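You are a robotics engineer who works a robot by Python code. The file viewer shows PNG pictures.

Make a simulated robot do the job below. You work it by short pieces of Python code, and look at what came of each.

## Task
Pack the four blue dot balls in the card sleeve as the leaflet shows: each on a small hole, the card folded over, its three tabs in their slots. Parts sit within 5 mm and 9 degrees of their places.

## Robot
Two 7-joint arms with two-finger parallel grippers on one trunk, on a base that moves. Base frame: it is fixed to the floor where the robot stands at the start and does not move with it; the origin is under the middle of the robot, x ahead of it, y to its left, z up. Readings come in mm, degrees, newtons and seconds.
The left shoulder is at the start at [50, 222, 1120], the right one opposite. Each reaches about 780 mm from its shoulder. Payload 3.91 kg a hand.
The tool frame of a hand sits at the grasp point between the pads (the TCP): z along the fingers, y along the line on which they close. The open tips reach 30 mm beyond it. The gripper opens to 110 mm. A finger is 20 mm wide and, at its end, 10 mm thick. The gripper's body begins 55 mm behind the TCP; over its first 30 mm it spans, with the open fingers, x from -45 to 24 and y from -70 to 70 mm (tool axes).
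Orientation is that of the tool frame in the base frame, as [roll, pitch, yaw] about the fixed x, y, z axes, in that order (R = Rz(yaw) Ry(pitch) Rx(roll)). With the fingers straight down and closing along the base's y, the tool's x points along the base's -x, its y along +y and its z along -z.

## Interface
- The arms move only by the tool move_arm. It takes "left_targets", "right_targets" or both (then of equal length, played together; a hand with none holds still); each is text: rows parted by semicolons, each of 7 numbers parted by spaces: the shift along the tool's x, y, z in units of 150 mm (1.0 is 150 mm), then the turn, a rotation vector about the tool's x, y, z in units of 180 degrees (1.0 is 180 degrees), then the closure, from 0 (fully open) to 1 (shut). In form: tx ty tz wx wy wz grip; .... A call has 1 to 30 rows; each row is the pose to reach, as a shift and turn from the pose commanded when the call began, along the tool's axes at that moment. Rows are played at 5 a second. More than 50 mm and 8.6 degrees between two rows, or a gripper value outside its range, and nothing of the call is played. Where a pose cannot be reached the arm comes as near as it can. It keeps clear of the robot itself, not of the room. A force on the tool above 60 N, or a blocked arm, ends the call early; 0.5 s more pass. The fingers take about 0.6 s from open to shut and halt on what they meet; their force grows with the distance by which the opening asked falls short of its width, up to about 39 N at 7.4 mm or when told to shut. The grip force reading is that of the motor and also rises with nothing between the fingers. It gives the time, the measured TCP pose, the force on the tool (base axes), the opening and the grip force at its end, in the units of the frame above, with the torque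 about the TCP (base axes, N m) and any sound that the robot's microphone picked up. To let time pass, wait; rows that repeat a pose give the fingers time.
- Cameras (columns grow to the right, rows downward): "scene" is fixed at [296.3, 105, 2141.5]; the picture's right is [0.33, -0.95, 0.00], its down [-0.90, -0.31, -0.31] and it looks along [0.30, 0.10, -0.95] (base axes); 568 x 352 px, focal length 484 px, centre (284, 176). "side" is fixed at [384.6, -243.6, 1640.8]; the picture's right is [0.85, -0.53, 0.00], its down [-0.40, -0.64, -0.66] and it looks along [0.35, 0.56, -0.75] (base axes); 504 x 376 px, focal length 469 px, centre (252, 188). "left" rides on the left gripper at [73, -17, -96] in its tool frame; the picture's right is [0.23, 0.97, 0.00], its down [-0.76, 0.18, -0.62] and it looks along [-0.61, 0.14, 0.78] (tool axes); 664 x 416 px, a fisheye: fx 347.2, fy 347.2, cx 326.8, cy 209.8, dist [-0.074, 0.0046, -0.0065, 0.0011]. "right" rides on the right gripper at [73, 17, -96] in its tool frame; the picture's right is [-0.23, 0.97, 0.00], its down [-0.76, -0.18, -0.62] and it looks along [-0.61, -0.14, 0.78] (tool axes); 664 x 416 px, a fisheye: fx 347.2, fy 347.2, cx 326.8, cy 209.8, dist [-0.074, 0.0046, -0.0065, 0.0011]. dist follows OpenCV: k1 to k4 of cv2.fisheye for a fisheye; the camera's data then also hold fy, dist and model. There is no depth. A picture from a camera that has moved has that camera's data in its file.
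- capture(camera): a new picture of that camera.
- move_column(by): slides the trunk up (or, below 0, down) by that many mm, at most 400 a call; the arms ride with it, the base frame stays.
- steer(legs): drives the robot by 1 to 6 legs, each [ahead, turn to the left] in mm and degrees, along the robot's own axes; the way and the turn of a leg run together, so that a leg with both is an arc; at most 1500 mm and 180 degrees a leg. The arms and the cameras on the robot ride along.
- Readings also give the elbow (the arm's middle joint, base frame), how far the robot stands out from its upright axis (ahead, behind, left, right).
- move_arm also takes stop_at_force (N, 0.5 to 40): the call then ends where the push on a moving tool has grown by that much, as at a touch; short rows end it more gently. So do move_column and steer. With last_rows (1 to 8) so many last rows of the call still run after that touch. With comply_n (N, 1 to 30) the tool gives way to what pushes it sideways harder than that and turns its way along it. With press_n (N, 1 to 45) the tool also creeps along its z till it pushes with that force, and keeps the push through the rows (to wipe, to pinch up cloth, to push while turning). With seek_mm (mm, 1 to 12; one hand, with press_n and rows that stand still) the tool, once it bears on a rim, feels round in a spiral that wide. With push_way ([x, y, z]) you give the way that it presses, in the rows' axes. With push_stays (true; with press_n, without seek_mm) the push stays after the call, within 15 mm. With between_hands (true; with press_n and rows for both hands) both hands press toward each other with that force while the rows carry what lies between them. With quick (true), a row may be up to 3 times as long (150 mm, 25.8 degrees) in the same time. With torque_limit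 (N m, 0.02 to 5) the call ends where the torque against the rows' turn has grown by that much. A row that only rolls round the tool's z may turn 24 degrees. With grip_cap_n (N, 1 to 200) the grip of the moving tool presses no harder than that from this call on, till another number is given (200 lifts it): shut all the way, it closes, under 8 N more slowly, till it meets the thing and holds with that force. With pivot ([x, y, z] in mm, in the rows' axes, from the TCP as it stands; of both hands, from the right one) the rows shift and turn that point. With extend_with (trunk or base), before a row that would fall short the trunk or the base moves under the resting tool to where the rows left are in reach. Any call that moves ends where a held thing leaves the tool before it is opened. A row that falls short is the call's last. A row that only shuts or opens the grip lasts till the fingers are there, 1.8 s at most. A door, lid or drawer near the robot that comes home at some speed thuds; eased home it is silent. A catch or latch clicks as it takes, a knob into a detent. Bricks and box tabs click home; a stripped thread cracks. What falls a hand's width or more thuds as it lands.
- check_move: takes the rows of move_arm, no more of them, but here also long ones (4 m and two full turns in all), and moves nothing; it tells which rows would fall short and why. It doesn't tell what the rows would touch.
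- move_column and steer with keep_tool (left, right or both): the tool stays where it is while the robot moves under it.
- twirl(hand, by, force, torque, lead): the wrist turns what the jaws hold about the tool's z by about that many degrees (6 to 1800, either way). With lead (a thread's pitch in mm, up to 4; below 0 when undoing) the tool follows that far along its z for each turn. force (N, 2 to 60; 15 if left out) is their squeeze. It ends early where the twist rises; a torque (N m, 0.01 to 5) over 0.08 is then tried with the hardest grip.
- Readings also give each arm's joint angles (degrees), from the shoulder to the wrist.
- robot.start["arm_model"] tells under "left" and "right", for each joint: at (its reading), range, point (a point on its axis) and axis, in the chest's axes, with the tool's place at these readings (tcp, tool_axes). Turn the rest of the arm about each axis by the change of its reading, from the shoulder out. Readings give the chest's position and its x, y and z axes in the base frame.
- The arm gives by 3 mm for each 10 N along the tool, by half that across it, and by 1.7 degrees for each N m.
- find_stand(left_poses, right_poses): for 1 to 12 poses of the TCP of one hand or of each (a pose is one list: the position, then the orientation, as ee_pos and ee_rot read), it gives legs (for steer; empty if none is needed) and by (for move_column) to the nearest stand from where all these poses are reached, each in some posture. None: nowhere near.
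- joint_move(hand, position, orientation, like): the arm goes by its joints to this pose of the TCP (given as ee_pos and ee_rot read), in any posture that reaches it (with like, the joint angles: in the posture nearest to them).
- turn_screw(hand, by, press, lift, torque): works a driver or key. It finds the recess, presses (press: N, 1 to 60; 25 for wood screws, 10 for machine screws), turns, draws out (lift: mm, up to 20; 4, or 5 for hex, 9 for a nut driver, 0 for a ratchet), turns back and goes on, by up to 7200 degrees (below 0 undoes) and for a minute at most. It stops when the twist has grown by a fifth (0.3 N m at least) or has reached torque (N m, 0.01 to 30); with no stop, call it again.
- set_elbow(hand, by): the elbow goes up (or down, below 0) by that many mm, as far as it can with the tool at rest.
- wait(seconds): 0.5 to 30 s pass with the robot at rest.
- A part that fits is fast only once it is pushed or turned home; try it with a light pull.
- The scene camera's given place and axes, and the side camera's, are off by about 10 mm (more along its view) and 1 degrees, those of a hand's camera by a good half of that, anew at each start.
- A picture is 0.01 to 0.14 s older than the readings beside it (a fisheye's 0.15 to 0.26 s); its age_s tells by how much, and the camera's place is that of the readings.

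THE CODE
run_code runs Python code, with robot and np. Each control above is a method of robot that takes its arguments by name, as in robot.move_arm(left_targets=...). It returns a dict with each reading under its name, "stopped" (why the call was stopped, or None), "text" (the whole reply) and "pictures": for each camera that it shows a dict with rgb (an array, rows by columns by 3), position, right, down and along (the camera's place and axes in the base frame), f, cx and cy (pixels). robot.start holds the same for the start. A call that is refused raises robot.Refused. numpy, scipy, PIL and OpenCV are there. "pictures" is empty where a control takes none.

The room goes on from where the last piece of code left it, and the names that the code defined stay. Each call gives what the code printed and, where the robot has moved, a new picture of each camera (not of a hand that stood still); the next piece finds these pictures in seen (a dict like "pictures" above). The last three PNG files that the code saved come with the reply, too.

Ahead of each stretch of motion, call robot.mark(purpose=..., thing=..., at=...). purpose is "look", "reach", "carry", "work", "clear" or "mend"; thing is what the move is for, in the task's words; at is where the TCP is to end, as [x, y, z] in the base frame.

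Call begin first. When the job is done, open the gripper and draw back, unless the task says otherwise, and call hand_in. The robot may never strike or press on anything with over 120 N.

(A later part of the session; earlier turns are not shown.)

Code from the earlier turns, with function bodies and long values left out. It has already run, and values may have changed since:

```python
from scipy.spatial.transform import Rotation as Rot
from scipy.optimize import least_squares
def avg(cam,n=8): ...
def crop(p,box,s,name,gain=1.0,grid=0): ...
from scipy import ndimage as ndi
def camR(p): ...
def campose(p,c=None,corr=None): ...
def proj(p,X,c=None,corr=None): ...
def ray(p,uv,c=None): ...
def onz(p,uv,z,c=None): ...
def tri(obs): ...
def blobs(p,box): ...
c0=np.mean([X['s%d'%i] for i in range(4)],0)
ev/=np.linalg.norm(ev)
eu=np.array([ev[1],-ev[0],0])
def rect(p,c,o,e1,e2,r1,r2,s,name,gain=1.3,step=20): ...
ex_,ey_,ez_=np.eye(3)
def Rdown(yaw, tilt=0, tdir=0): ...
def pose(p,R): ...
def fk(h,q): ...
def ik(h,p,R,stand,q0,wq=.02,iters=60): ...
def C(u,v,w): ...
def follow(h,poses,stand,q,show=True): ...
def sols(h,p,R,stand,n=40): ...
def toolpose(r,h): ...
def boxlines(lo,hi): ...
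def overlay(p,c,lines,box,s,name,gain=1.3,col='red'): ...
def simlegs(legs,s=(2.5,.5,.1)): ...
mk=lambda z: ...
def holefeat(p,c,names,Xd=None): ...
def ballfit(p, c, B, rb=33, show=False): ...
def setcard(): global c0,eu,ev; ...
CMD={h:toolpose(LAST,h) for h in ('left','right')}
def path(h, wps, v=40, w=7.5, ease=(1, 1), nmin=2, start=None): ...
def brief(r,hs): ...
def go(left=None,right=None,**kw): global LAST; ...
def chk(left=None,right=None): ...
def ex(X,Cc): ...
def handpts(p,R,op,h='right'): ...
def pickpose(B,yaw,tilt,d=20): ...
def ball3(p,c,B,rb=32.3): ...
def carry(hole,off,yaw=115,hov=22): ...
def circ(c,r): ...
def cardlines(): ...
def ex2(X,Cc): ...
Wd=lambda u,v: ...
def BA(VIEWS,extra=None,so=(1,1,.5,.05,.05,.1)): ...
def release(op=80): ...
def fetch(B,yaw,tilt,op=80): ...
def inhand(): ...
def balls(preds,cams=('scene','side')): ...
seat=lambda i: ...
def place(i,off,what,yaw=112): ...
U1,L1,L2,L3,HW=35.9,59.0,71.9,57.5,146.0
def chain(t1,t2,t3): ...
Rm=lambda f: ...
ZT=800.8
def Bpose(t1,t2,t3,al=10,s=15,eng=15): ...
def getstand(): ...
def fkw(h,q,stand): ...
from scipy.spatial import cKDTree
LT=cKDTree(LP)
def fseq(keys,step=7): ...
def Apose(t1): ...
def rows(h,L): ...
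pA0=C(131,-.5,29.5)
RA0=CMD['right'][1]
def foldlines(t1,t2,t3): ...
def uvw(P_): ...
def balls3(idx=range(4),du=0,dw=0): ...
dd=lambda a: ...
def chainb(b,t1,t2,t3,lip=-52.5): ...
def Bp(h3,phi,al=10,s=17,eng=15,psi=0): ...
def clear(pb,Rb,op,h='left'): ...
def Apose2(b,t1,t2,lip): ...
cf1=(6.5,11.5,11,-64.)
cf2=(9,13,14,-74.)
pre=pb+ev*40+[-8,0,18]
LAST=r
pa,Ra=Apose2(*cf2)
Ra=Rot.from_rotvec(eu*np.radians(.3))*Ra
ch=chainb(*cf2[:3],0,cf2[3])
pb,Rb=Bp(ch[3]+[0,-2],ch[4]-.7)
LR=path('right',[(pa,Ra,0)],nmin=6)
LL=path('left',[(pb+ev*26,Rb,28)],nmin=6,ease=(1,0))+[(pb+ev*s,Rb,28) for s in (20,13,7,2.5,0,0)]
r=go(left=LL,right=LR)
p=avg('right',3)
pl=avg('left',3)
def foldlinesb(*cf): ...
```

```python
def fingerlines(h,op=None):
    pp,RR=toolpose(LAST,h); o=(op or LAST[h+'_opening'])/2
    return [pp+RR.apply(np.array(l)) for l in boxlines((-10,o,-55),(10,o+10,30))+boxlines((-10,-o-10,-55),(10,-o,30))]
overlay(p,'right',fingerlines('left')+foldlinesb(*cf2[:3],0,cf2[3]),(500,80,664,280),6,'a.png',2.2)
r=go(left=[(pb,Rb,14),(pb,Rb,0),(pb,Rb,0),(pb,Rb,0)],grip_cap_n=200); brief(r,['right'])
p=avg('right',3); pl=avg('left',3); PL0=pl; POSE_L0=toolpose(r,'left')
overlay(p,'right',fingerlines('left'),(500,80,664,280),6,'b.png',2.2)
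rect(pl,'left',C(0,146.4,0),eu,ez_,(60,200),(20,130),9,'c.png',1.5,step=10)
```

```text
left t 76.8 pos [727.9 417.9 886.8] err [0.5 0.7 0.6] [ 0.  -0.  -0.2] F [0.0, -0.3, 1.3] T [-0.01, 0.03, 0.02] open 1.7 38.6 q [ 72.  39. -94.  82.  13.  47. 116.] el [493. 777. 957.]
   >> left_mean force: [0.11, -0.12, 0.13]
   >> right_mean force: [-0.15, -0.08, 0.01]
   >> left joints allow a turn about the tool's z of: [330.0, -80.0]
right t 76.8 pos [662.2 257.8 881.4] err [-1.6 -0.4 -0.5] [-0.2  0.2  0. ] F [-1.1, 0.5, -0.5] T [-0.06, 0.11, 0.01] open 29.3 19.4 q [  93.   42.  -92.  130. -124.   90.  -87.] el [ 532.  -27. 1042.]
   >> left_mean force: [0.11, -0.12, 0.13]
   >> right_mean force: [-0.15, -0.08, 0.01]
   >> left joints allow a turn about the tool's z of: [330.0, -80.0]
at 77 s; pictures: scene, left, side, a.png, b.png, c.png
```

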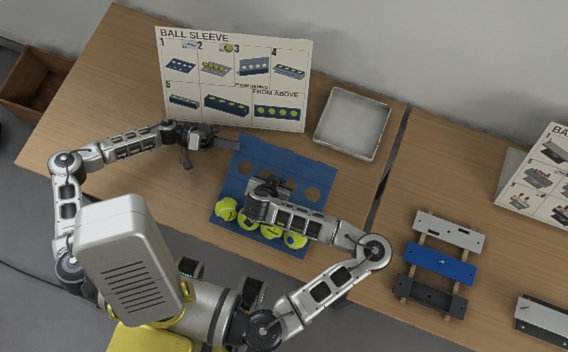

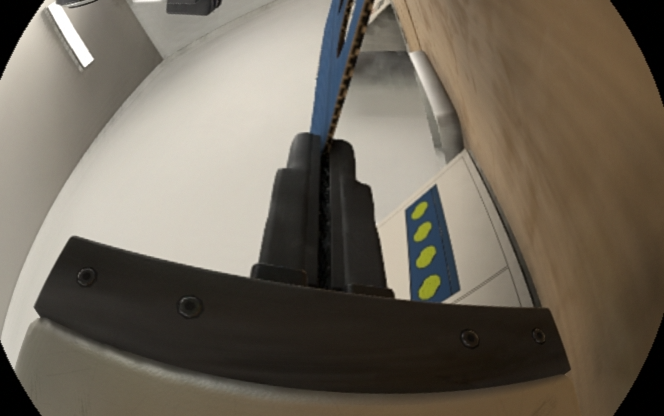

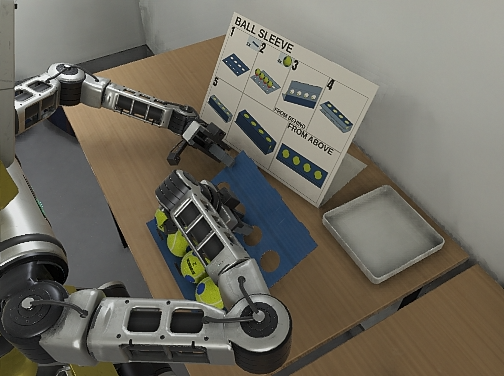

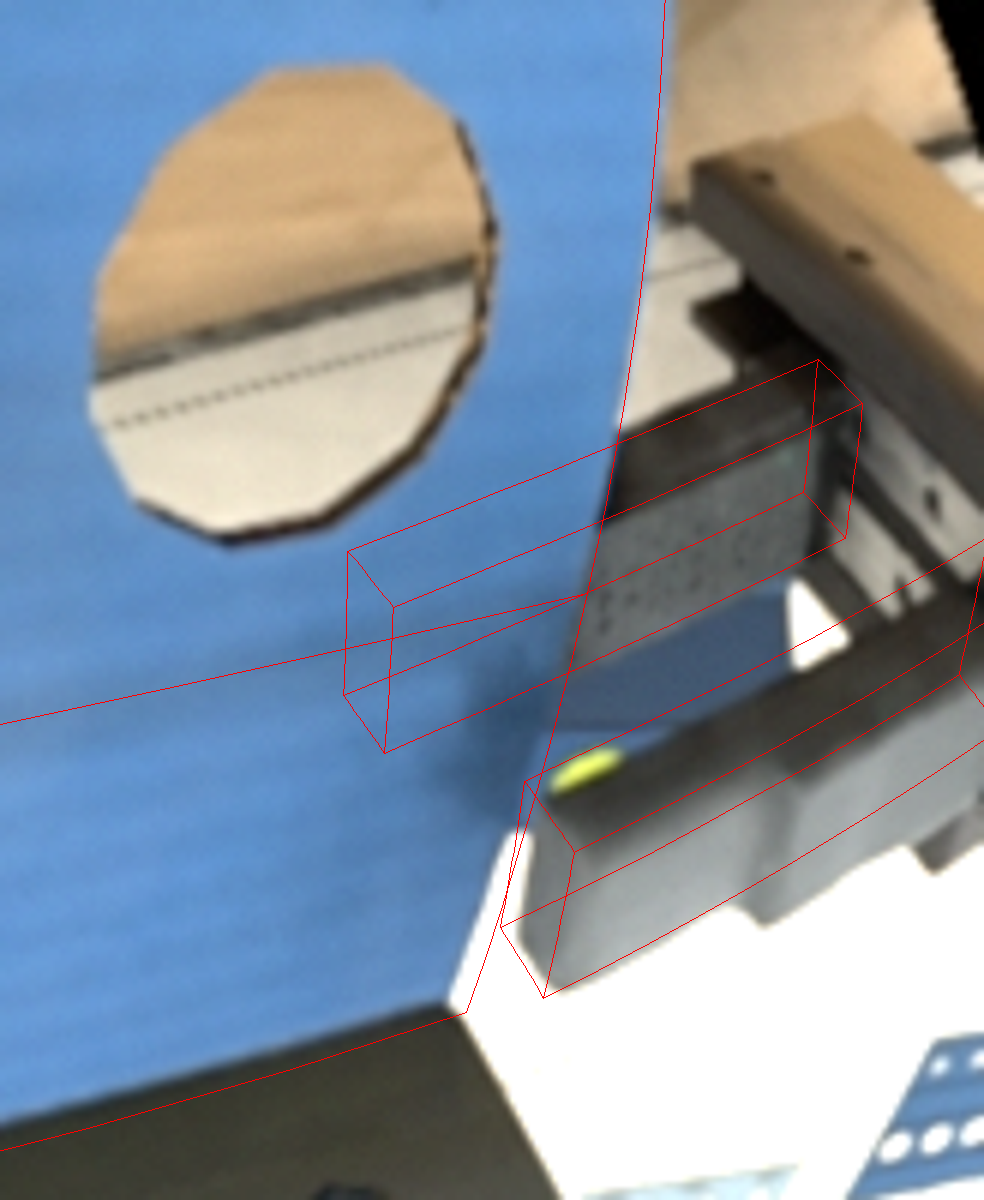

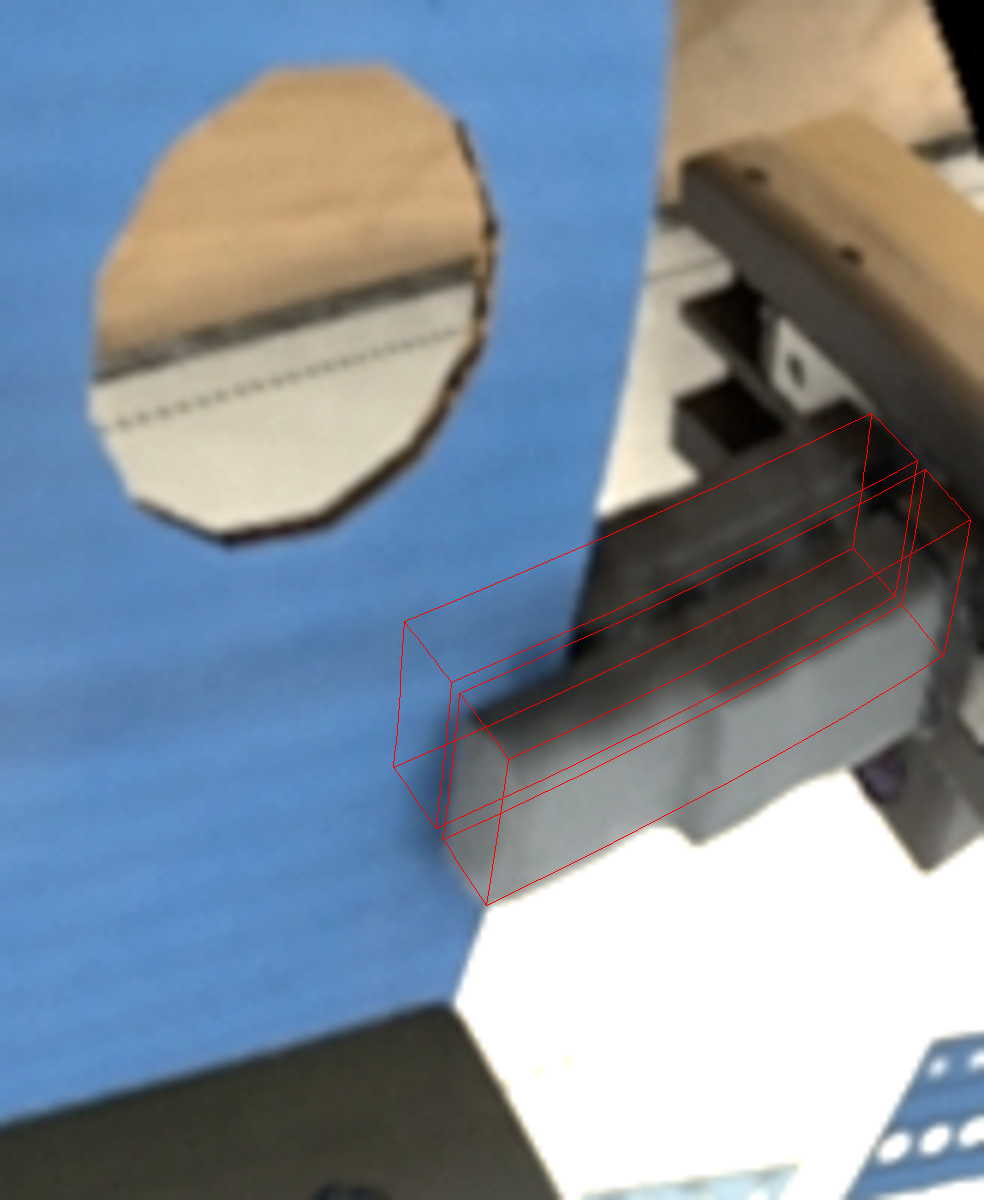

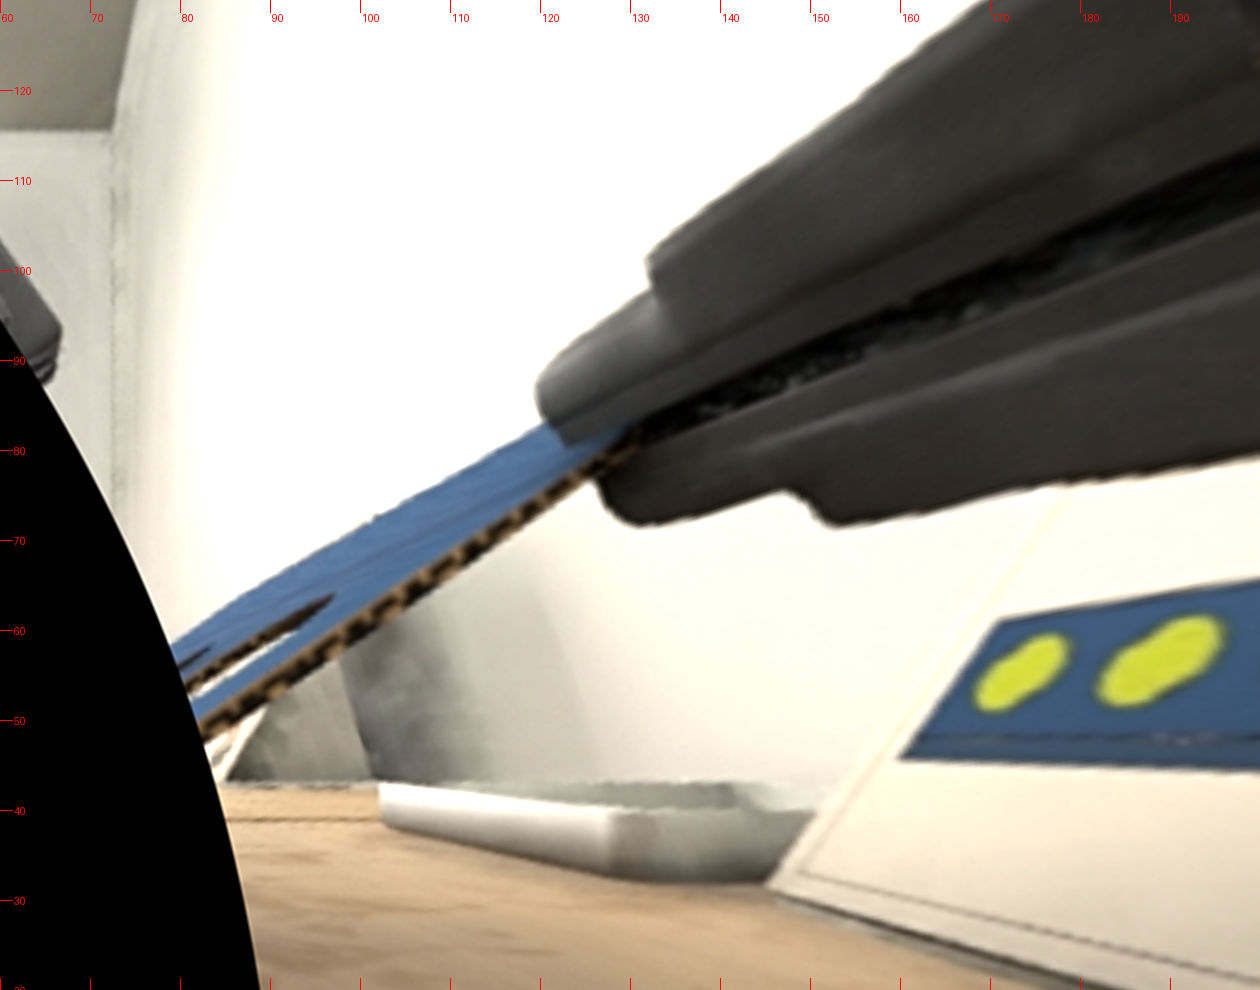

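```python
S_=18.5; h3c=np.array([125.5,77.1])-1.5*dd(35.3)
def Bq(h3,phi): return Bp(np.array(h3,float),phi,s=S_)+(0,)
print(Bq(h3c,35.3)[0]-CMD['left'][0])
def Rside(g=20,yaw=0):
    z=ev*np.cos(np.radians(g))-ez_*np.sin(np.radians(g)); x=-eu
    return Rot.from_euler('z',-yaw,degrees=True)*Rot.from_matrix(np.c_[x,np.cross(z,x),z])
RS=Rside(20); print(RS.as_matrix())
tipc=np.array([0,9.,27])   # lower finger's back, near its tip
print(RS.apply([0,1,0]))
ph=C(-27,-101,95)-RS.apply(tipc)
p0,R0=CMD['right']; z0=R0.apply([0,0,1]); Rm=lambda f:Rot.from_rotvec((RS*R0.inv()).as_rotvec()*f)*R0
LR=path('right',[(p0-z0*22,R0,46),(p0-z0*35+[-22,-50,5],Rm(.35),30),(ph+[8,5,12],Rm(.9),0),(ph,RS,0)],v=22,w=7,start=(p0,R0,46))
chk(right=LR); stand=getstand(); q=LAST['right_joint angles']
FP=np.array([C(q_[0],v,q_[1]) for v in np.linspace(-146,146,40) for a,b in zip([(12,15),(67,37),(124,76)],[(67,37),(124,76),(166,119)]) for q_ in np.linspace(a,b,10)]); FT=cKDTree(FP)
BC=np.array([C(-28.7,v,42) for v in (103,34,-34,-103)])
for p_,R_,g in LR:
    Q=np.concatenate(list(handpts(p_,R_,g).values())); q,err,el,mg=ik('right',p_,R_,stand,q)
    print(np.round(p_),round(FT.query(Q)[0].min()),round(cKDTree(BC).query(Q)[0].min()-33),np.round(q),np.round(el))
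print(clear(*Bq(h3c+[0,1.5],45.5)))
# real size of the left camera
def cambox(h,a=11,b=22):
    pp,RR=toolpose(LAST,h); s=1 if h=='left' else -1
    M=np.array([[.23*s,.97,0],[-.76,.18*s,-.62],[-.61,.14*s,.78]]); return [pp+RR.apply(np.array(l)@M+[73,-17*s,-96]) for l in boxlines((-a,-a,-b),(a,a,0))]
ps=avg('side',3); overlay(ps,'side',cambox('left'),(145,95,255,185),11,'a.png',1.9); print(np.array(cambox('left'))[...,2].min()-ZT)
```

```text
[ 0. -0.  0.]
[[-1.   0.   0. ]
 [ 0.   0.3  0.9]
 [ 0.   0.9 -0.3]]
[0.  0.3 0.9]
every row is in reach
[659. 258. 889.] 8 32 [  93.   42.  -91.  131. -123.   91.  -86.] [ 534.  -26. 1045.]
[648. 258. 902.] 24 49 [  95.   43.  -89.  133. -120.   93.  -85.] [ 532.  -28. 1051.]
[638. 246. 909.] 33 62 [  94.   50.  -86.  136. -116.   87.  -89.] [ 507.  -58. 1048.]
[632. 233. 913.] 36 59 [  93.   58.  -83.  137. -111.   79.  -94.] [ 478.  -86. 1042.]
[627. 220. 914.] 38 55 [  91.   65.  -81.  137. -105.   72. -100.] [ 446. -108. 1037.]
[620. 208. 915.] 41 50 [  89.   72.  -79.  137.  -98.   64. -108.] [ 414. -125. 1033.]
[611. 195. 915.] 47 43 [  87.   79.  -79.  136.  -88.   58. -117.] [ 381. -138. 1031.]
[601. 182. 915.] 53 34 [  85.   85.  -79.  134.  -77.   53. -128.] [ 350. -146. 1031.]
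[590. 169. 914.] 58 23 [  83.   90.  -80.  132.  -65.   50. -141.] [ 324. -150. 1032.]
[580. 157. 913.] 64 16 [  81.   94.  -81.  130.  -52.   50. -154.] [ 304. -151. 1034.]
[570. 147. 911.] 69 11 [  85.   97.  -90.  127.  -41.   52. -164.] [ 290. -151. 1032.]
[561. 139. 909.] 73 10 [  98.   98. -105.  124.  -34.   57. -171.] [ 282. -151. 1022.]
[555. 135. 902.] 70 5 [ 126.  101. -133.  122.  -34.   62. -172.] [ 278. -149.  994.]
[552. 133. 897.] 68 1 [ 135.  103. -142.  120.  -33.   64. -172.] [ 276. -146.  980.]
({'f+': 65, 'body': 19, 'motor': 78, 'cam': 3, 'wrist': 2, 'f-': 75}, 'leaflet', 26)
29.243184335936917
at 77 s; pictures: scene, side, a.png
```

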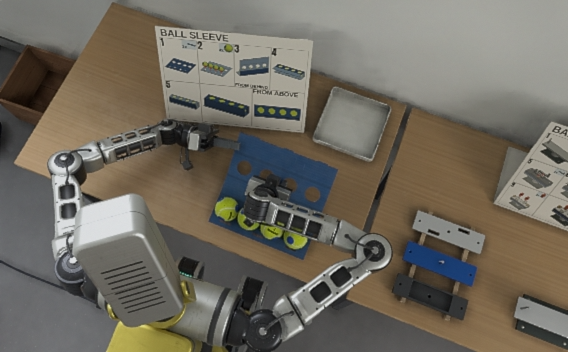

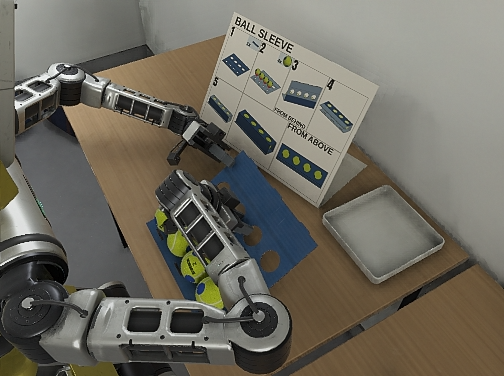

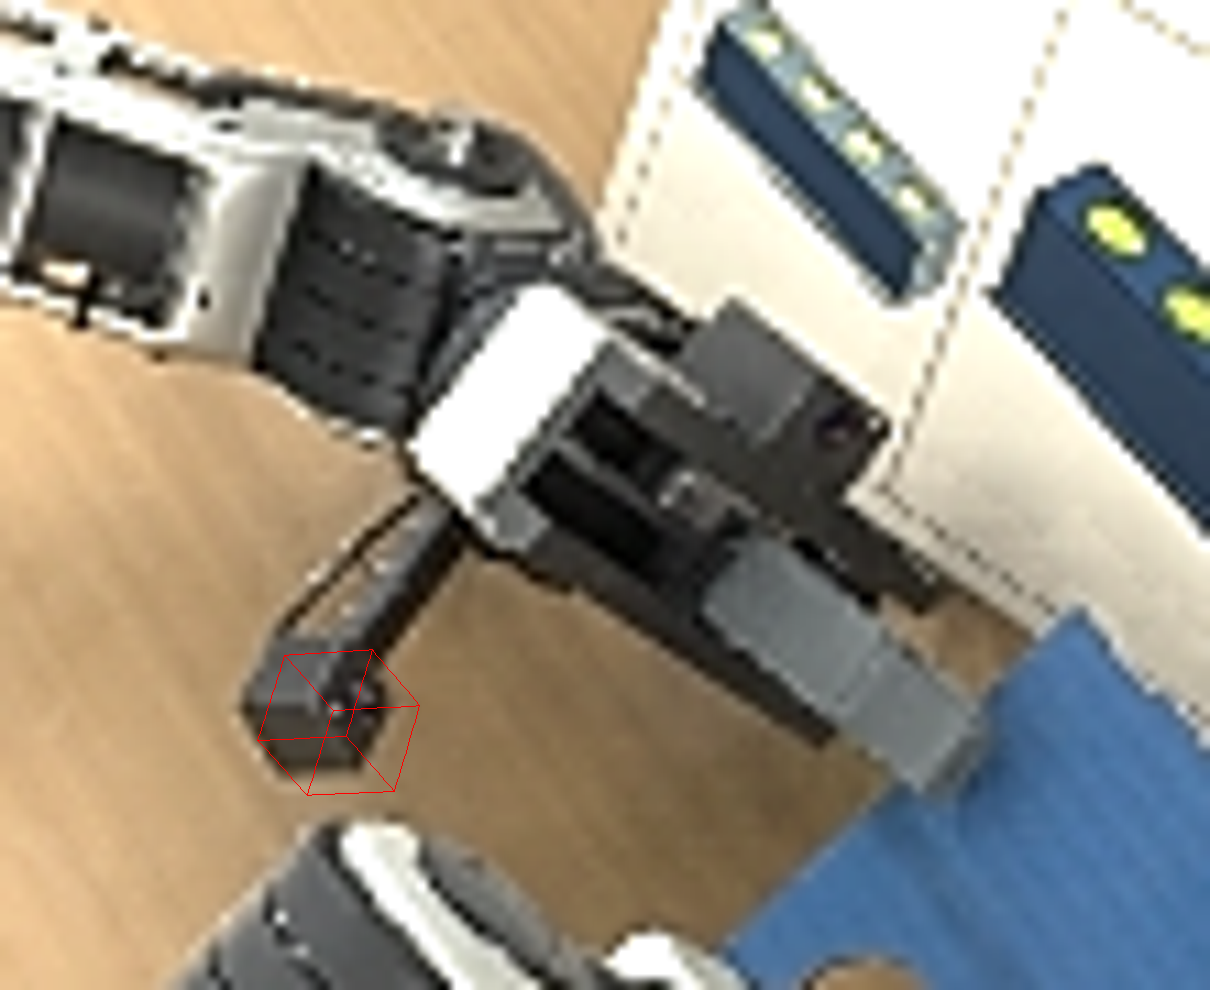

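```python
def Rside(g=25,yaw=0):
    z=ev*np.cos(np.radians(g))-ez_*np.sin(np.radians(g)); x=ez_*np.cos(np.radians(g))+ev*np.sin(np.radians(g))
    return Rot.from_euler('z',-yaw,degrees=True)*Rot.from_matrix(np.c_[x,np.cross(z,x),z])
RS=Rside(25); tipc=np.array([-9.5,0,29])
ph=C(-26,-101,92)-RS.apply(tipc)
p0,R0=CMD['right']; z0=R0.apply([0,0,1]); Rm=lambda f:Rot.from_rotvec((RS*R0.inv()).as_rotvec()*f)*R0
LR=path('right',[(p0-z0*22,R0,46),(p0-z0*35+[-22,-45,8],Rm(.35),25),(ph+[8,5,14],Rm(.9),0),(ph,RS,0)],v=22,w=8,start=(p0,R0,46))
t=robot.check_move(right_targets=rows('right',LR))['text']; print(t,len(LR)); q=LAST['right_joint angles']; cl=[]
for p_,R_,g in LR:
    Q=np.concatenate(list(handpts(p_,R_,g).values())); q,err,el,mg=ik('right',p_,R_,stand,q)
    cl.append((round(FT.query(Q)[0].min()),round(cKDTree(BC).query(Q)[0].min()-33)))
print(cl,np.round(q),el)
if t.startswith('every') and min(c[1] for c in cl)>8:
    r=go(left=[Bq(h3c+[0,1.5*f],35.3+10.2*f) for f in (.15,.45,.8,1)]); brief(r,['right'])
    robot.mark(purpose='clear',thing='card, the web between the big holes',at=(p0-z0*22).tolist())
    r=go(right=[(p0,R0,36),(p0,R0,46)]); brief(r,['left'])
    robot.mark(purpose='reach',thing='rightmost ball, to hold the card down',at=ph.tolist())
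    r=go(right=LR+[LR[-1]],grip_cap_n=200); brief(r,['left'])
    p=avg('right',3); pl=avg('left',3)
    rect(p,'right',C(0,-145.6,0),eu,ez_,(-100,190),(-20,150),5,'a.png',1.6,step=10)
    rect(pl,'left',C(0,146.4,0),eu,ez_,(60,200),(20,130),9,'c.png',1.5,step=10)
    Pc=balls3(du=-28,dw=8)
```

```text
every row is in reach 19
[(7, 32), (24, 49), (34, 60), (38, 54), (41, 48), (44, 44), (47, 39), (52, 35), (56, 33), (61, 32), (66, 34), (72, 29), (76, 26), (80, 24), (84, 24), (88, 25), (89, 26), (84, 20), (81, 16)] [ 72.  98. -81. 123. -27.  58. -85.] [ 287.8 -151.2 1040. ]
left t 77.9 pos [726.7 417.3 890.3] err [1.1 0.1 0.4] [ 0.2  0.4 -0.1] F [1.0, 1.2, -0.9] T [0.01, 0.09, 0.0] open 1.7 38.7 q [ 72.  39. -93.  82.  13.  49. 106.] el [494. 775. 953.]
   >> left joints allow a turn about the tool's z of: [320.0, -90.0]
right t 77.9 pos [662.7 257.7 881.5] err [-1.1 -0.5 -0.4] [-0.1 -0.2  0. ] F [-2.1, -0.3, 2.5] T [-0.09, -0.03, -0.01] open 29.3 18.6 q [  93.   43.  -92.  130. -124.   90.  -87.] el [ 533.  -29. 1044.]
   >> left joints allow a turn about the tool's z of: [320.0, -90.0]
right t 79.1 pos [663.6 258.8 879.8] err [-0.2  0.6 -2.1] [ 0.2 -0.   0.2] F [0.4, 0.2, -0.2] T [-0.03, -0.02, -0.02] open 46.1 0.0 q [  93.   43.  -92.  130. -124.   90.  -87.] el [ 531.  -28. 1037.]
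   >> left_mean force: [0.48, 0.53, -0.59]
   >> right_mean force: [-0.35, -0.16, 0.6]
   >> right joints allow a turn about the tool's z of: [280.0, -110.0]
left t 79.1 pos [726.6 417.2 890.5] err [ 1.  -0.   0.6] [ 0.1  0.6 -0.1] F [1.3, 0.6, -0.6] T [0.03, 0.13, -0.07] open 1.7 38.8 q [ 72.  39. -93.  82.  13.  49. 106.] el [494. 775. 953.]
   >> left_mean force: [0.48, 0.53, -0.59]
   >> right_mean force: [-0.35, -0.16, 0.6]
   >> right joints allow a turn about the tool's z of: [280.0, -110.0]
right t 83.4 pos [553.3 139.3 911.8] err [-0.1 -0.3 -1.9] [ 0.1  0.2 -0.3] F [0.8, -0.1, -0.2] T [0.0, -0.01, -0.04] open 0.3 30.3 q [ 70.  98. -79. 123. -26.  59. -85.] el [ 284. -149. 1038.]
   >> right joints allow a turn about the tool's z of: [260.0, -90.0]
left t 83.4 pos [726.5 417.4 890.5] err [0.9 0.2 0.6] [ 0.1  0.6 -0.1] F [0.4, 0.7, -0.4] T [0.04, 0.11, -0.06] open 1.7 39.0 q [ 72.  39. -93.  82.  13.  49. 106.] el [494. 775. 953.]
   >> right joints allow a turn about the tool's z of: [260.0, -90.0]
0 [-31.4 100.4  46.3] [np.float64(0.1), np.float64(0.1)]
1 [-30.8  33.7  41.6] [np.float64(0.1), np.float64(0.1)]
2 [-30.1 -33.6  39.4] [np.float64(0.3), np.float64(0.3)]
3 [ -13.7 -104.8   35.8] [np.float64(16.6), np.float64(16.6)]
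at 83 s; pictures: scene, right, left, side, a.png, c.png
```

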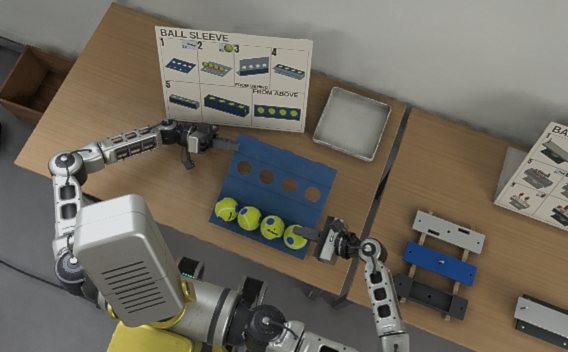

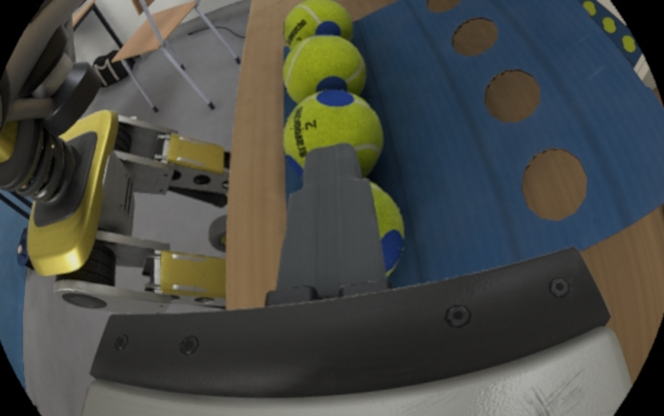

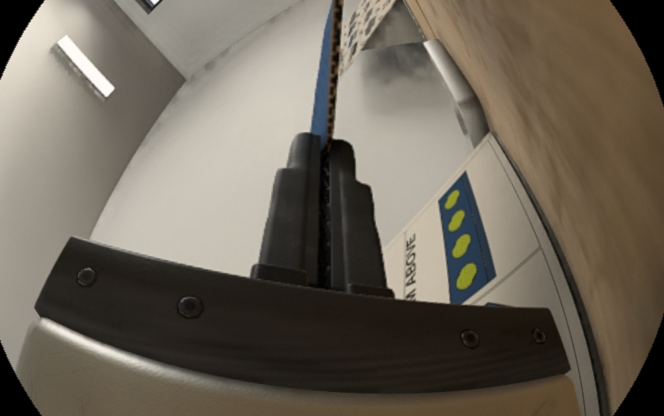

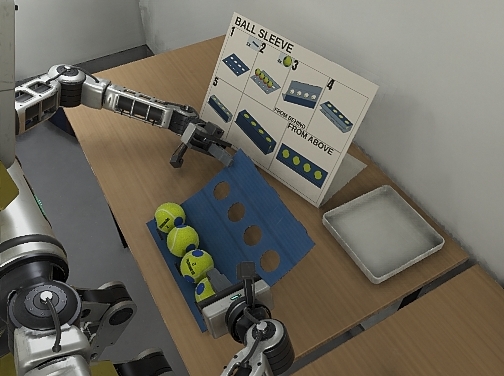

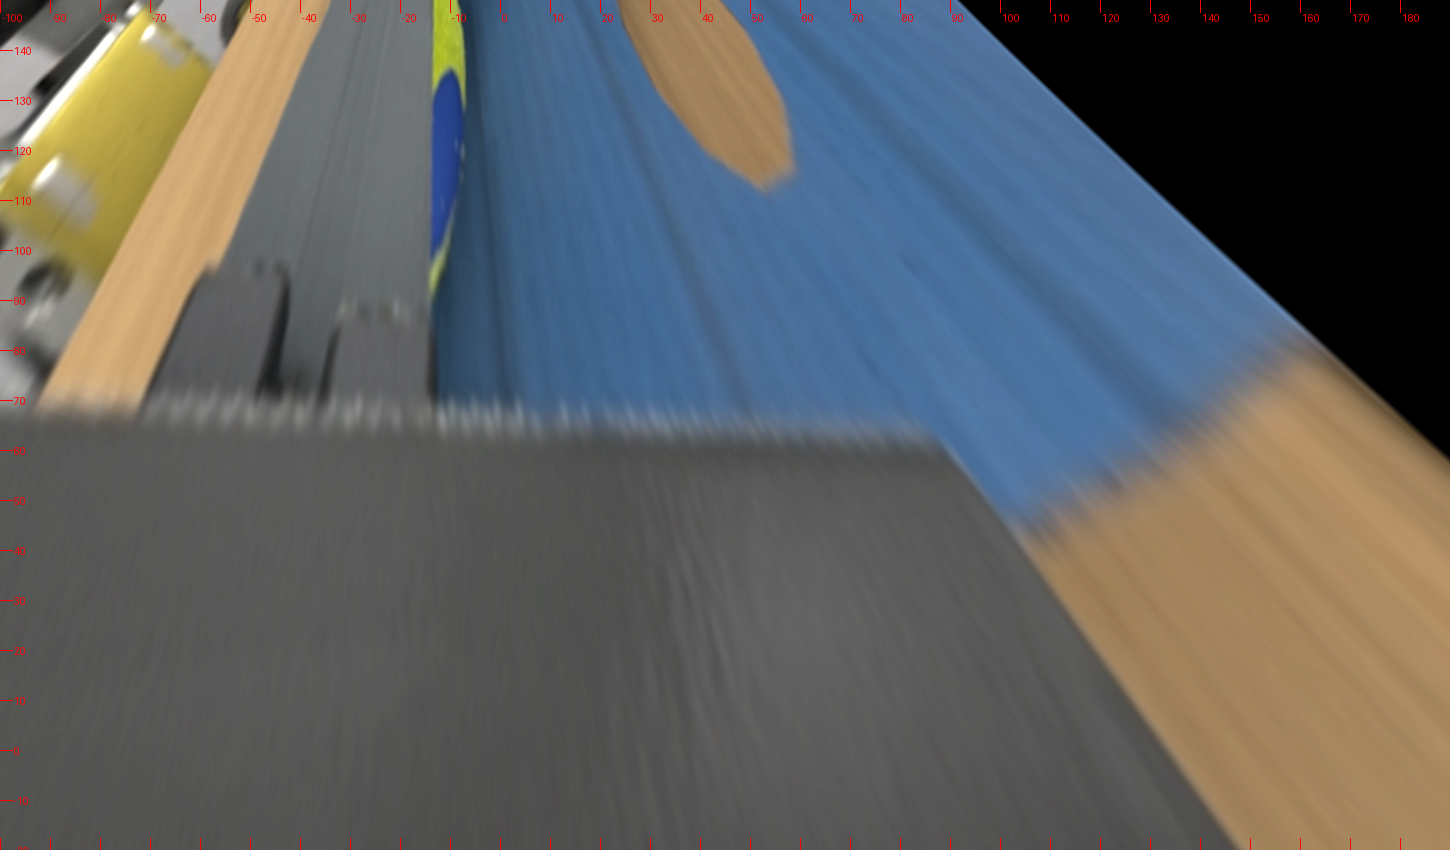

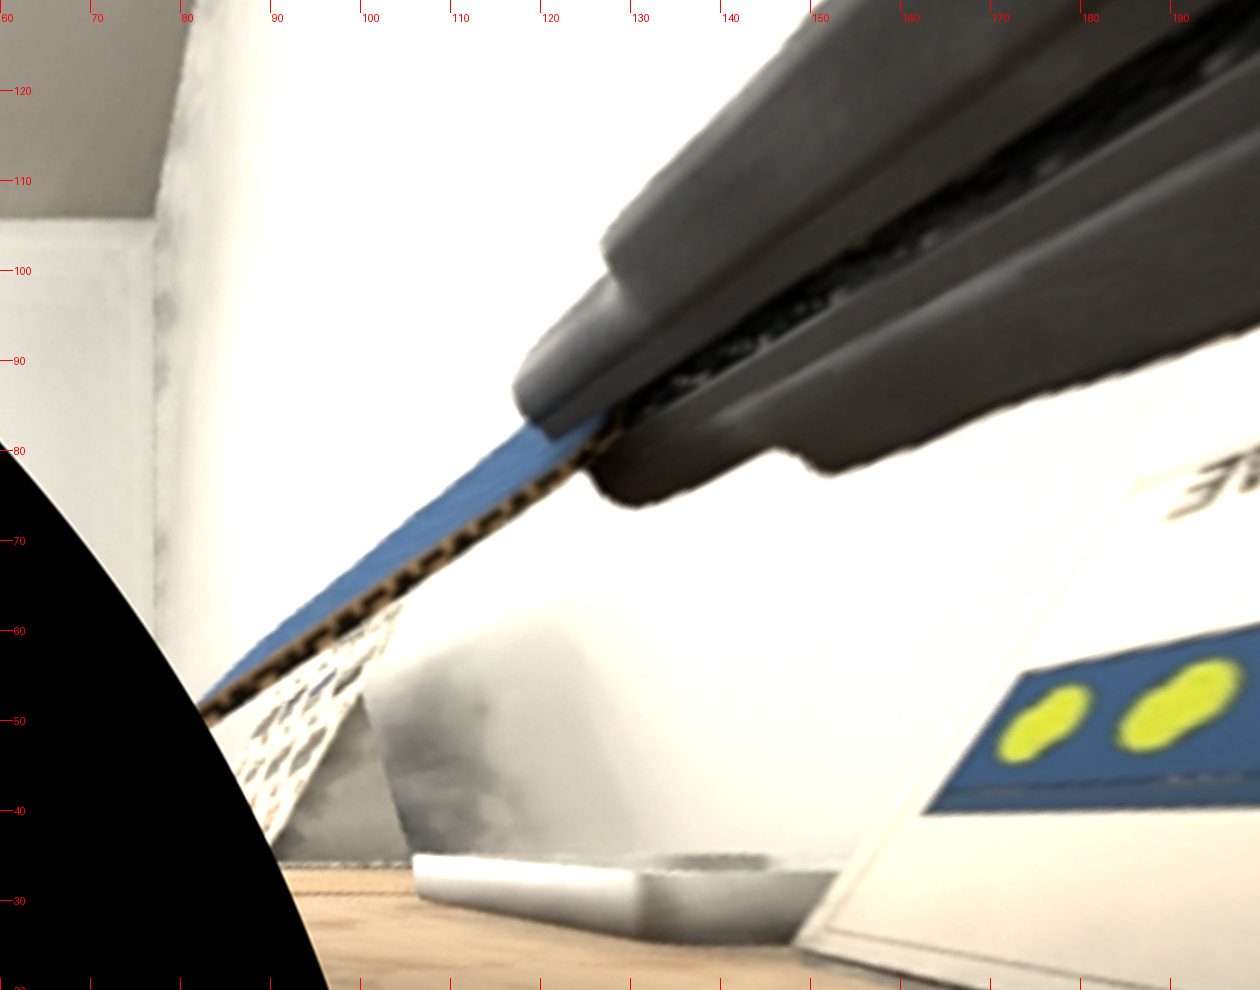

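```python
# card model: s along the flat card (u of the flat card), v across
def cardmap(x,s,v):
    lip,dv,yaw,b,t1,t2,t3=x[:7]; h0,h1,h2,h3,ph=chainb(b,t1,t2,t3,lip); e=h3+80*dd(ph)
    ks=[-51.8,U1,U1+L1,U1+L1+L2,U1+L1+L2+80]; Pn=np.array([h0,h1,h2,h3,e])
    s=np.atleast_1d(s); v=np.atleast_1d(v); u=np.interp(s,ks,Pn[:,0]); w=np.interp(s,ks,Pn[:,1]); a=np.radians(yaw)
    if len(x)>7: w=w+(v+np.sign(x[7])*146)*np.radians(x[7])
    uu=u-a*v; vv=v+dv+a*(u-lip-51.8)
    return np.array([c0[0],c0[1],ZT])+uu[:,None]*eu+vv[:,None]*ev+w[:,None]*ez_
SE=U1+L1+L2+L3
EP=[]
for s in np.arange(-46,SE-3,6): EP+=[(s,HW,0,1),(s,-HW,0,-1)]
for v in np.arange(-140,141,8):
    EP.append((-51.8,v,-1,0)); EP.append((SE+(3 if min(abs(v),abs(abs(v)-100.2))<15 else 0),v,1,0))
for v in (103.2,34.4,-34.4,-103.2):
    for a in np.radians(np.arange(0,360,30)): EP.append((131+21.4*np.cos(a),v+21.4*np.sin(a),-np.cos(a),-np.sin(a)))
EP=np.array(EP)
def fitcard(Pc,x0,prior=(5,5,1,5,8,8,8),extra=None):
    x=np.array(x0,float); x0=x.copy()
    for it in range(4):
        M=[]
        for c,p in Pc.items():
            im=p['rgb'].astype(float); bl=(im[...,2]-im[...,0])
            a=proj(p,cardmap(x,EP[:,0],EP[:,1]),c); b=proj(p,cardmap(x,EP[:,0]+EP[:,3]*.5,EP[:,1]-EP[:,2]*.5),c); o=proj(p,cardmap(x,EP[:,0]-EP[:,2]*.5,EP[:,1]-EP[:,3]*.5),c)
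            t=b-a; n=np.c_[t[:,1],-t[:,0]]; n/=np.linalg.norm(n,axis=1)[:,None]+1e-9; n*=np.sign(((a-o)*n).sum(1))[:,None]
            W=(3.5 if c in('scene','side') else 9); ts=np.linspace(-W,W,41)
            for i in range(len(EP)):
                q=a[i]+ts[:,None]*n[i]-.5
                if q.min()<1 or q[:,0].max()>im.shape[1]-2 or q[:,1].max()>im.shape[0]-2: continue
                v=ndi.map_coordinates(bl,[q[:,1],q[:,0]],order=1); hi=v[:5].mean(); lo=v[-5:].mean()
                if hi>22 and lo<-8:
                    k=np.where((v[:-1]>(hi+lo)/2)&(v[1:]<=(hi+lo)/2))[0]
                    if len(k)==1: k=k[0]; M.append((c,i,a[i]+n[i]*(ts[k]+(ts[1]-ts[0])*(v[k]-(hi+lo)/2)/(v[k]-v[k+1])),n[i]))
        def f(x):
            Q=cardmap(x,EP[:,0],EP[:,1]); U={c:proj(p,Q,c) for c,p in Pc.items()}
            return np.r_[[(U[c][i]-m)@n*(3 if c in('scene','side') else .8) for c,i,m,n in M],(x-x0)/np.array(prior),extra(x) if extra else []]
        s=least_squares(f,x,loss='cauchy'); x=s.x
    print('fit lip,dv,yaw,b,t1,t2,t3',np.round(x,2).tolist(),{c:sum(m[0]==c for m in M) for c in Pc},'med %.2f'%np.median(abs(s.fun)))
    return x
def xlines(x):
    s=np.r_[np.linspace(-51.8,U1,6),np.linspace(U1,U1+L1,6),np.linspace(U1+L1,SE-L3,6),np.linspace(SE-L3,SE,6)]; v=np.linspace(-HW,HW,20)
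    out=[cardmap(x,s,s*0+k) for k in (-HW,HW)]+[cardmap(x,v*0+k,v) for k in (-51.8,U1,U1+L1,SE-L3,SE)]
    for k in (-100.2,0,100.2): out+=[cardmap(x,[-38.3,-33.5,-33.5,-38.3,-38.3],k+np.array([-17,-17,17,17,-17])),cardmap(x,[SE,SE+3,SE+3,SE],k+np.array([-15,-15,15,15]))]
    return out
Pc['right']=p
xs=fitcard(Pc,[-76,0,0,10,12,12,11.5]); print(uvw(cardmap(xs,SE-L3,HW)[0]),h3c+[0,1.5])
for i in (1,2,3): print(uvw(ball3(p,'right',seat(i)-30*eu+8*ez_,32.6)))
overlay(Pc['side'],'side',xlines(xs),(130,130,330,345),5,'a.png',1.5); overlay(p,'right',xlines(xs),(200,0,664,320),3,'b.png',1.5)
```

```text
fit lip,dv,yaw,b,t1,t2,t3 [-76.16, -0.79, -0.3, 9.87, 13.97, 10.35, 10.81] {'scene': 190, 'side': 171, 'right': 60} med 0.25
[124.5 144.4  80.3] [124.3  77.7]
[-31.6  32.6  41.3]
[-32.3 -35.1  41.2]
[ -33.5 -107.8   48.5]
at 83 s; pictures: a.png, b.png
```

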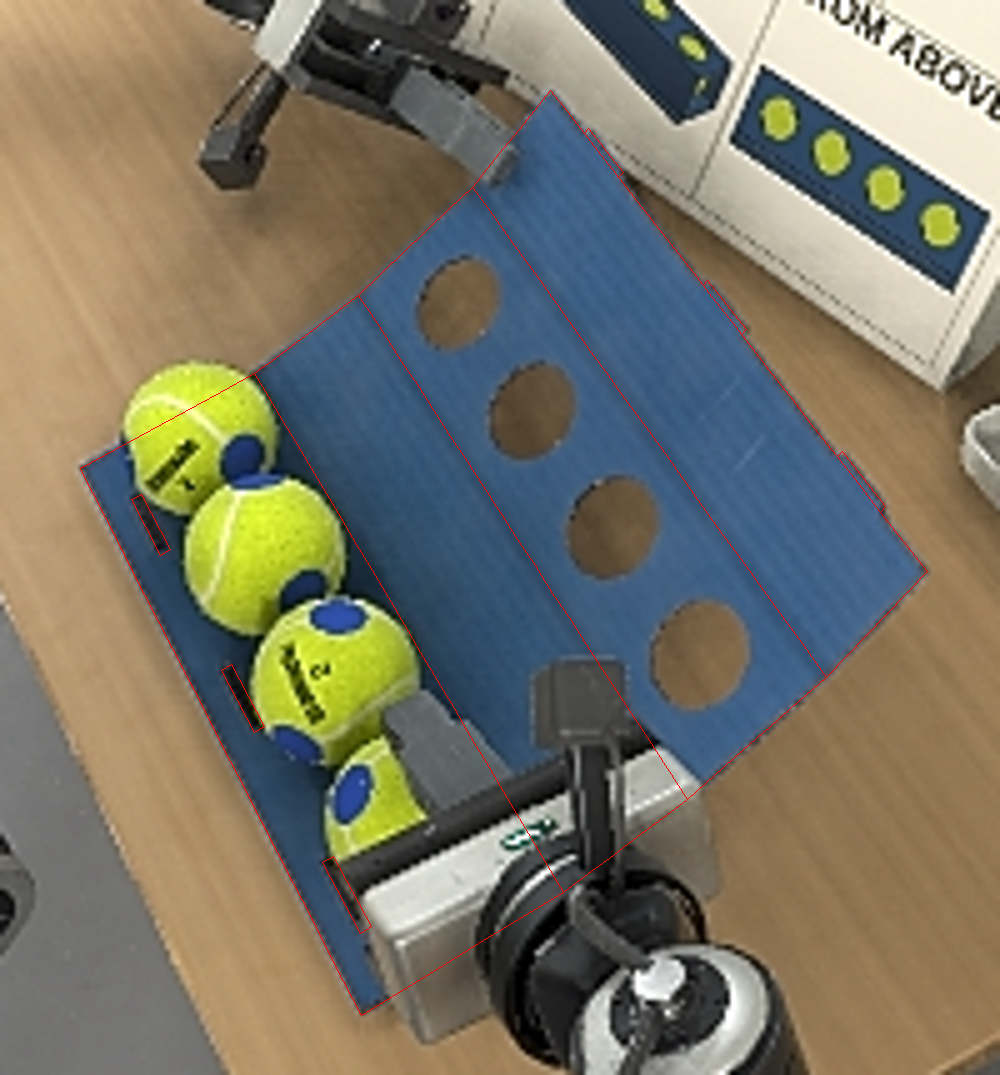

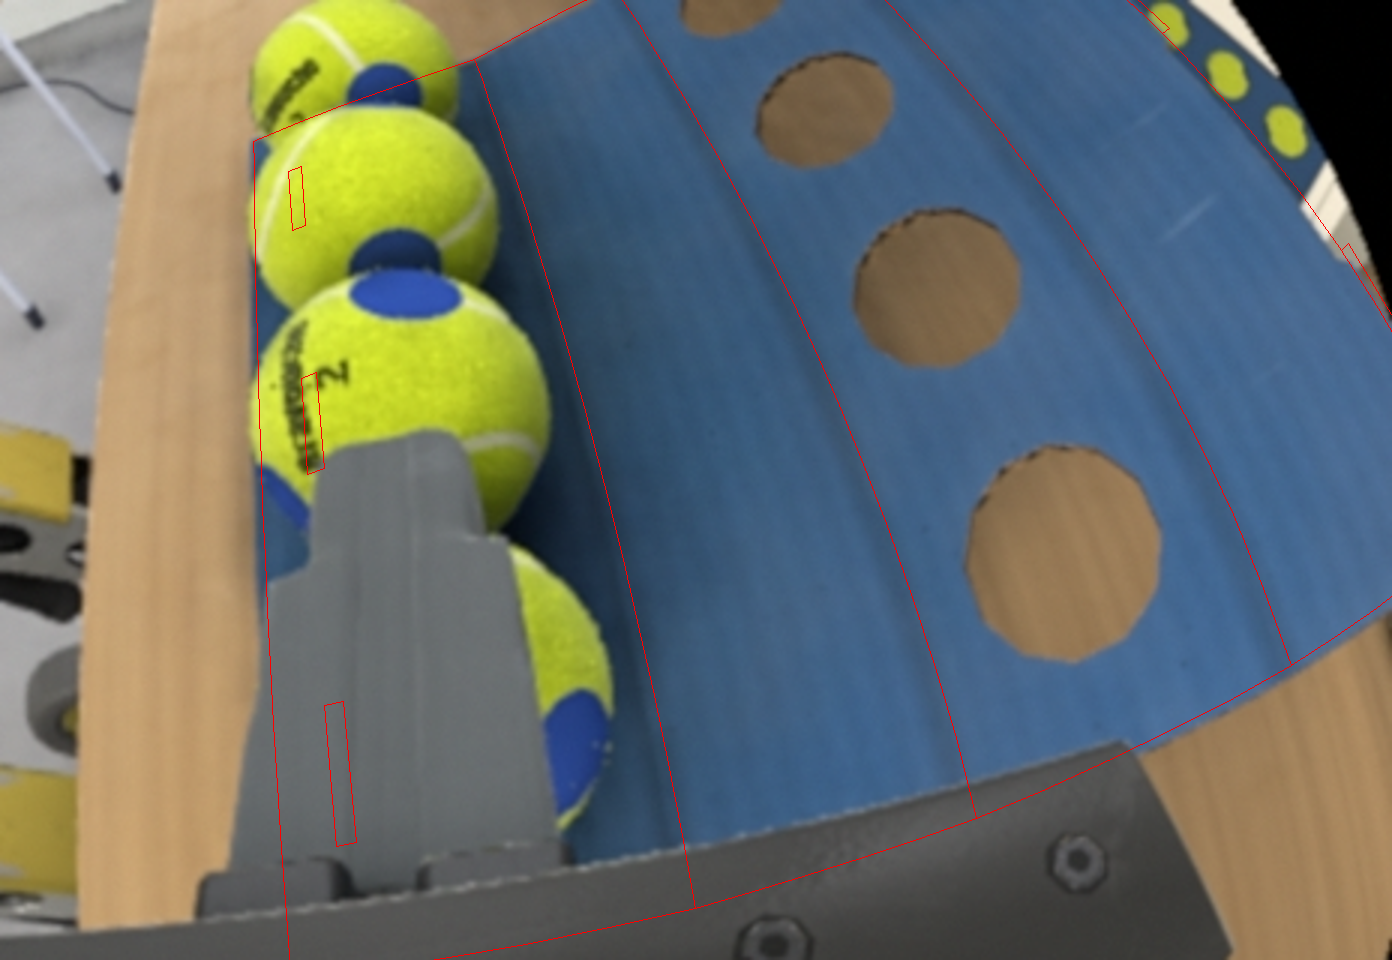

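```python
LIP=-75.6
def Bc(b,t1,t2,t3,lip=None,o=(0,0)):
    ch=chainb(b,t1,t2,t3,LIP if lip is None else lip); return Bq(ch[3]+np.array(o),ch[4])
ca=np.array([9.6,13.3,10.6,12.0]); cb=np.array([.3,35,9,8.5]); print(Bc(*ca)[0]-CMD['left'][0])
M_=np.array([[.23,.97,0],[-.76,.18,-.62],[-.61,.14,.78]]); CB=np.array(boxlines((-11,-11,-24),(11,11,0))).reshape(-1,3)@M_+[73,-17,-96]
camclear=lambda P_:round((P_[0]+P_[1].apply(CB))[:,2].min()-ZT)
print([camclear(Bc(*(ca+(cb-ca)*f))) for f in (0,.5,1)],clear(*Bc(*cb)))
tip=lambda u,v,w,R=None:(C(u,v,w)-(R or RS).apply(tipc),(R or RS),0)
def tip(u,v,w,R=None):
    R=RS if R is None else R; return (C(u,v,w)-R.apply(tipc),R,0)
robot.mark(purpose='work',thing='card, pressing its base flat by the rightmost ball',at=tip(-25,-103,65)[0].tolist())
fs=(.12,.28,.46,.64,.8,.93,1)
LR=[tip(-26-5*f,-101-2*f,92-17.5*f) for f in (.25,.6,.86,1)]+[tip(-31+6*f,-103,74.5-8.5*f) for f in fs]
LL=[CMD['left']+(0,)]*4+[Bc(*(ca+(cb-ca)*f)) for f in fs]
r=go(left=LL+LL[-1:]*2,right=LR+LR[-1:]*2,stop_at_force=12)
def look(x0,n=2,cams=('scene','side','right'),pics=True):
    global Pc
    Pc={c:avg(c,n) for c in cams}; x=fitcard(Pc,x0)
    if pics:
        overlay(Pc['side'],'side',xlines(x),(110,130,310,345),5,'a.png',1.5); overlay(Pc['right'],'right',xlines(x),(150,0,664,320),2.7,'b.png',1.5)
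    return x
xs=look([-76.2,-.8,-.3,1,34,9,8])
```

```text
[ 0.9 -0.   0.5]
[15, 14, 13] ({'f+': 74, 'body': 31, 'motor': 90, 'cam': 3, 'wrist': 8, 'f-': 83}, 'leaflet', 42)
left t 86.2 pos [713.7 419.1 899.6] err [2.2 1.3 0.4] [ 0.   0.2 -0.2] F [0.0, 0.9, -1.0] T [0.08, 0.07, -0.03] open 1.7 39.4 q [ 71.  41. -91.  85.  12.  48. 100.] el [487. 782. 949.]
right t 86.2 pos [553.5 137.  888.1] err [-0.8 -0.5  0.4] [0.2 0.1 0.1] F [-0.1, 0.0, 1.8] T [0.07, 0.0, -0.01] open 0.3 30.3 q [ 68.  97. -82. 121. -26.  57. -90.] el [ 292. -150. 1037.]
   >> left_mean force: [-0.11, 0.45, -1.16]
   >> right_mean force: [0.33, -0.01, 1.71]
   >> left joints allow a turn about the tool's z of: [320.0, -100.0]
   >> right joints allow a turn about the tool's z of: [260.0, -80.0]
fit lip,dv,yaw,b,t1,t2,t3 [-75.19, -0.42, -0.39, 0.75, 34.04, 10.69, 7.38] {'scene': 188, 'side': 171, 'right': 62} med 0.26
at 86 s; pictures: scene, right, left, side, a.png, b.png
```

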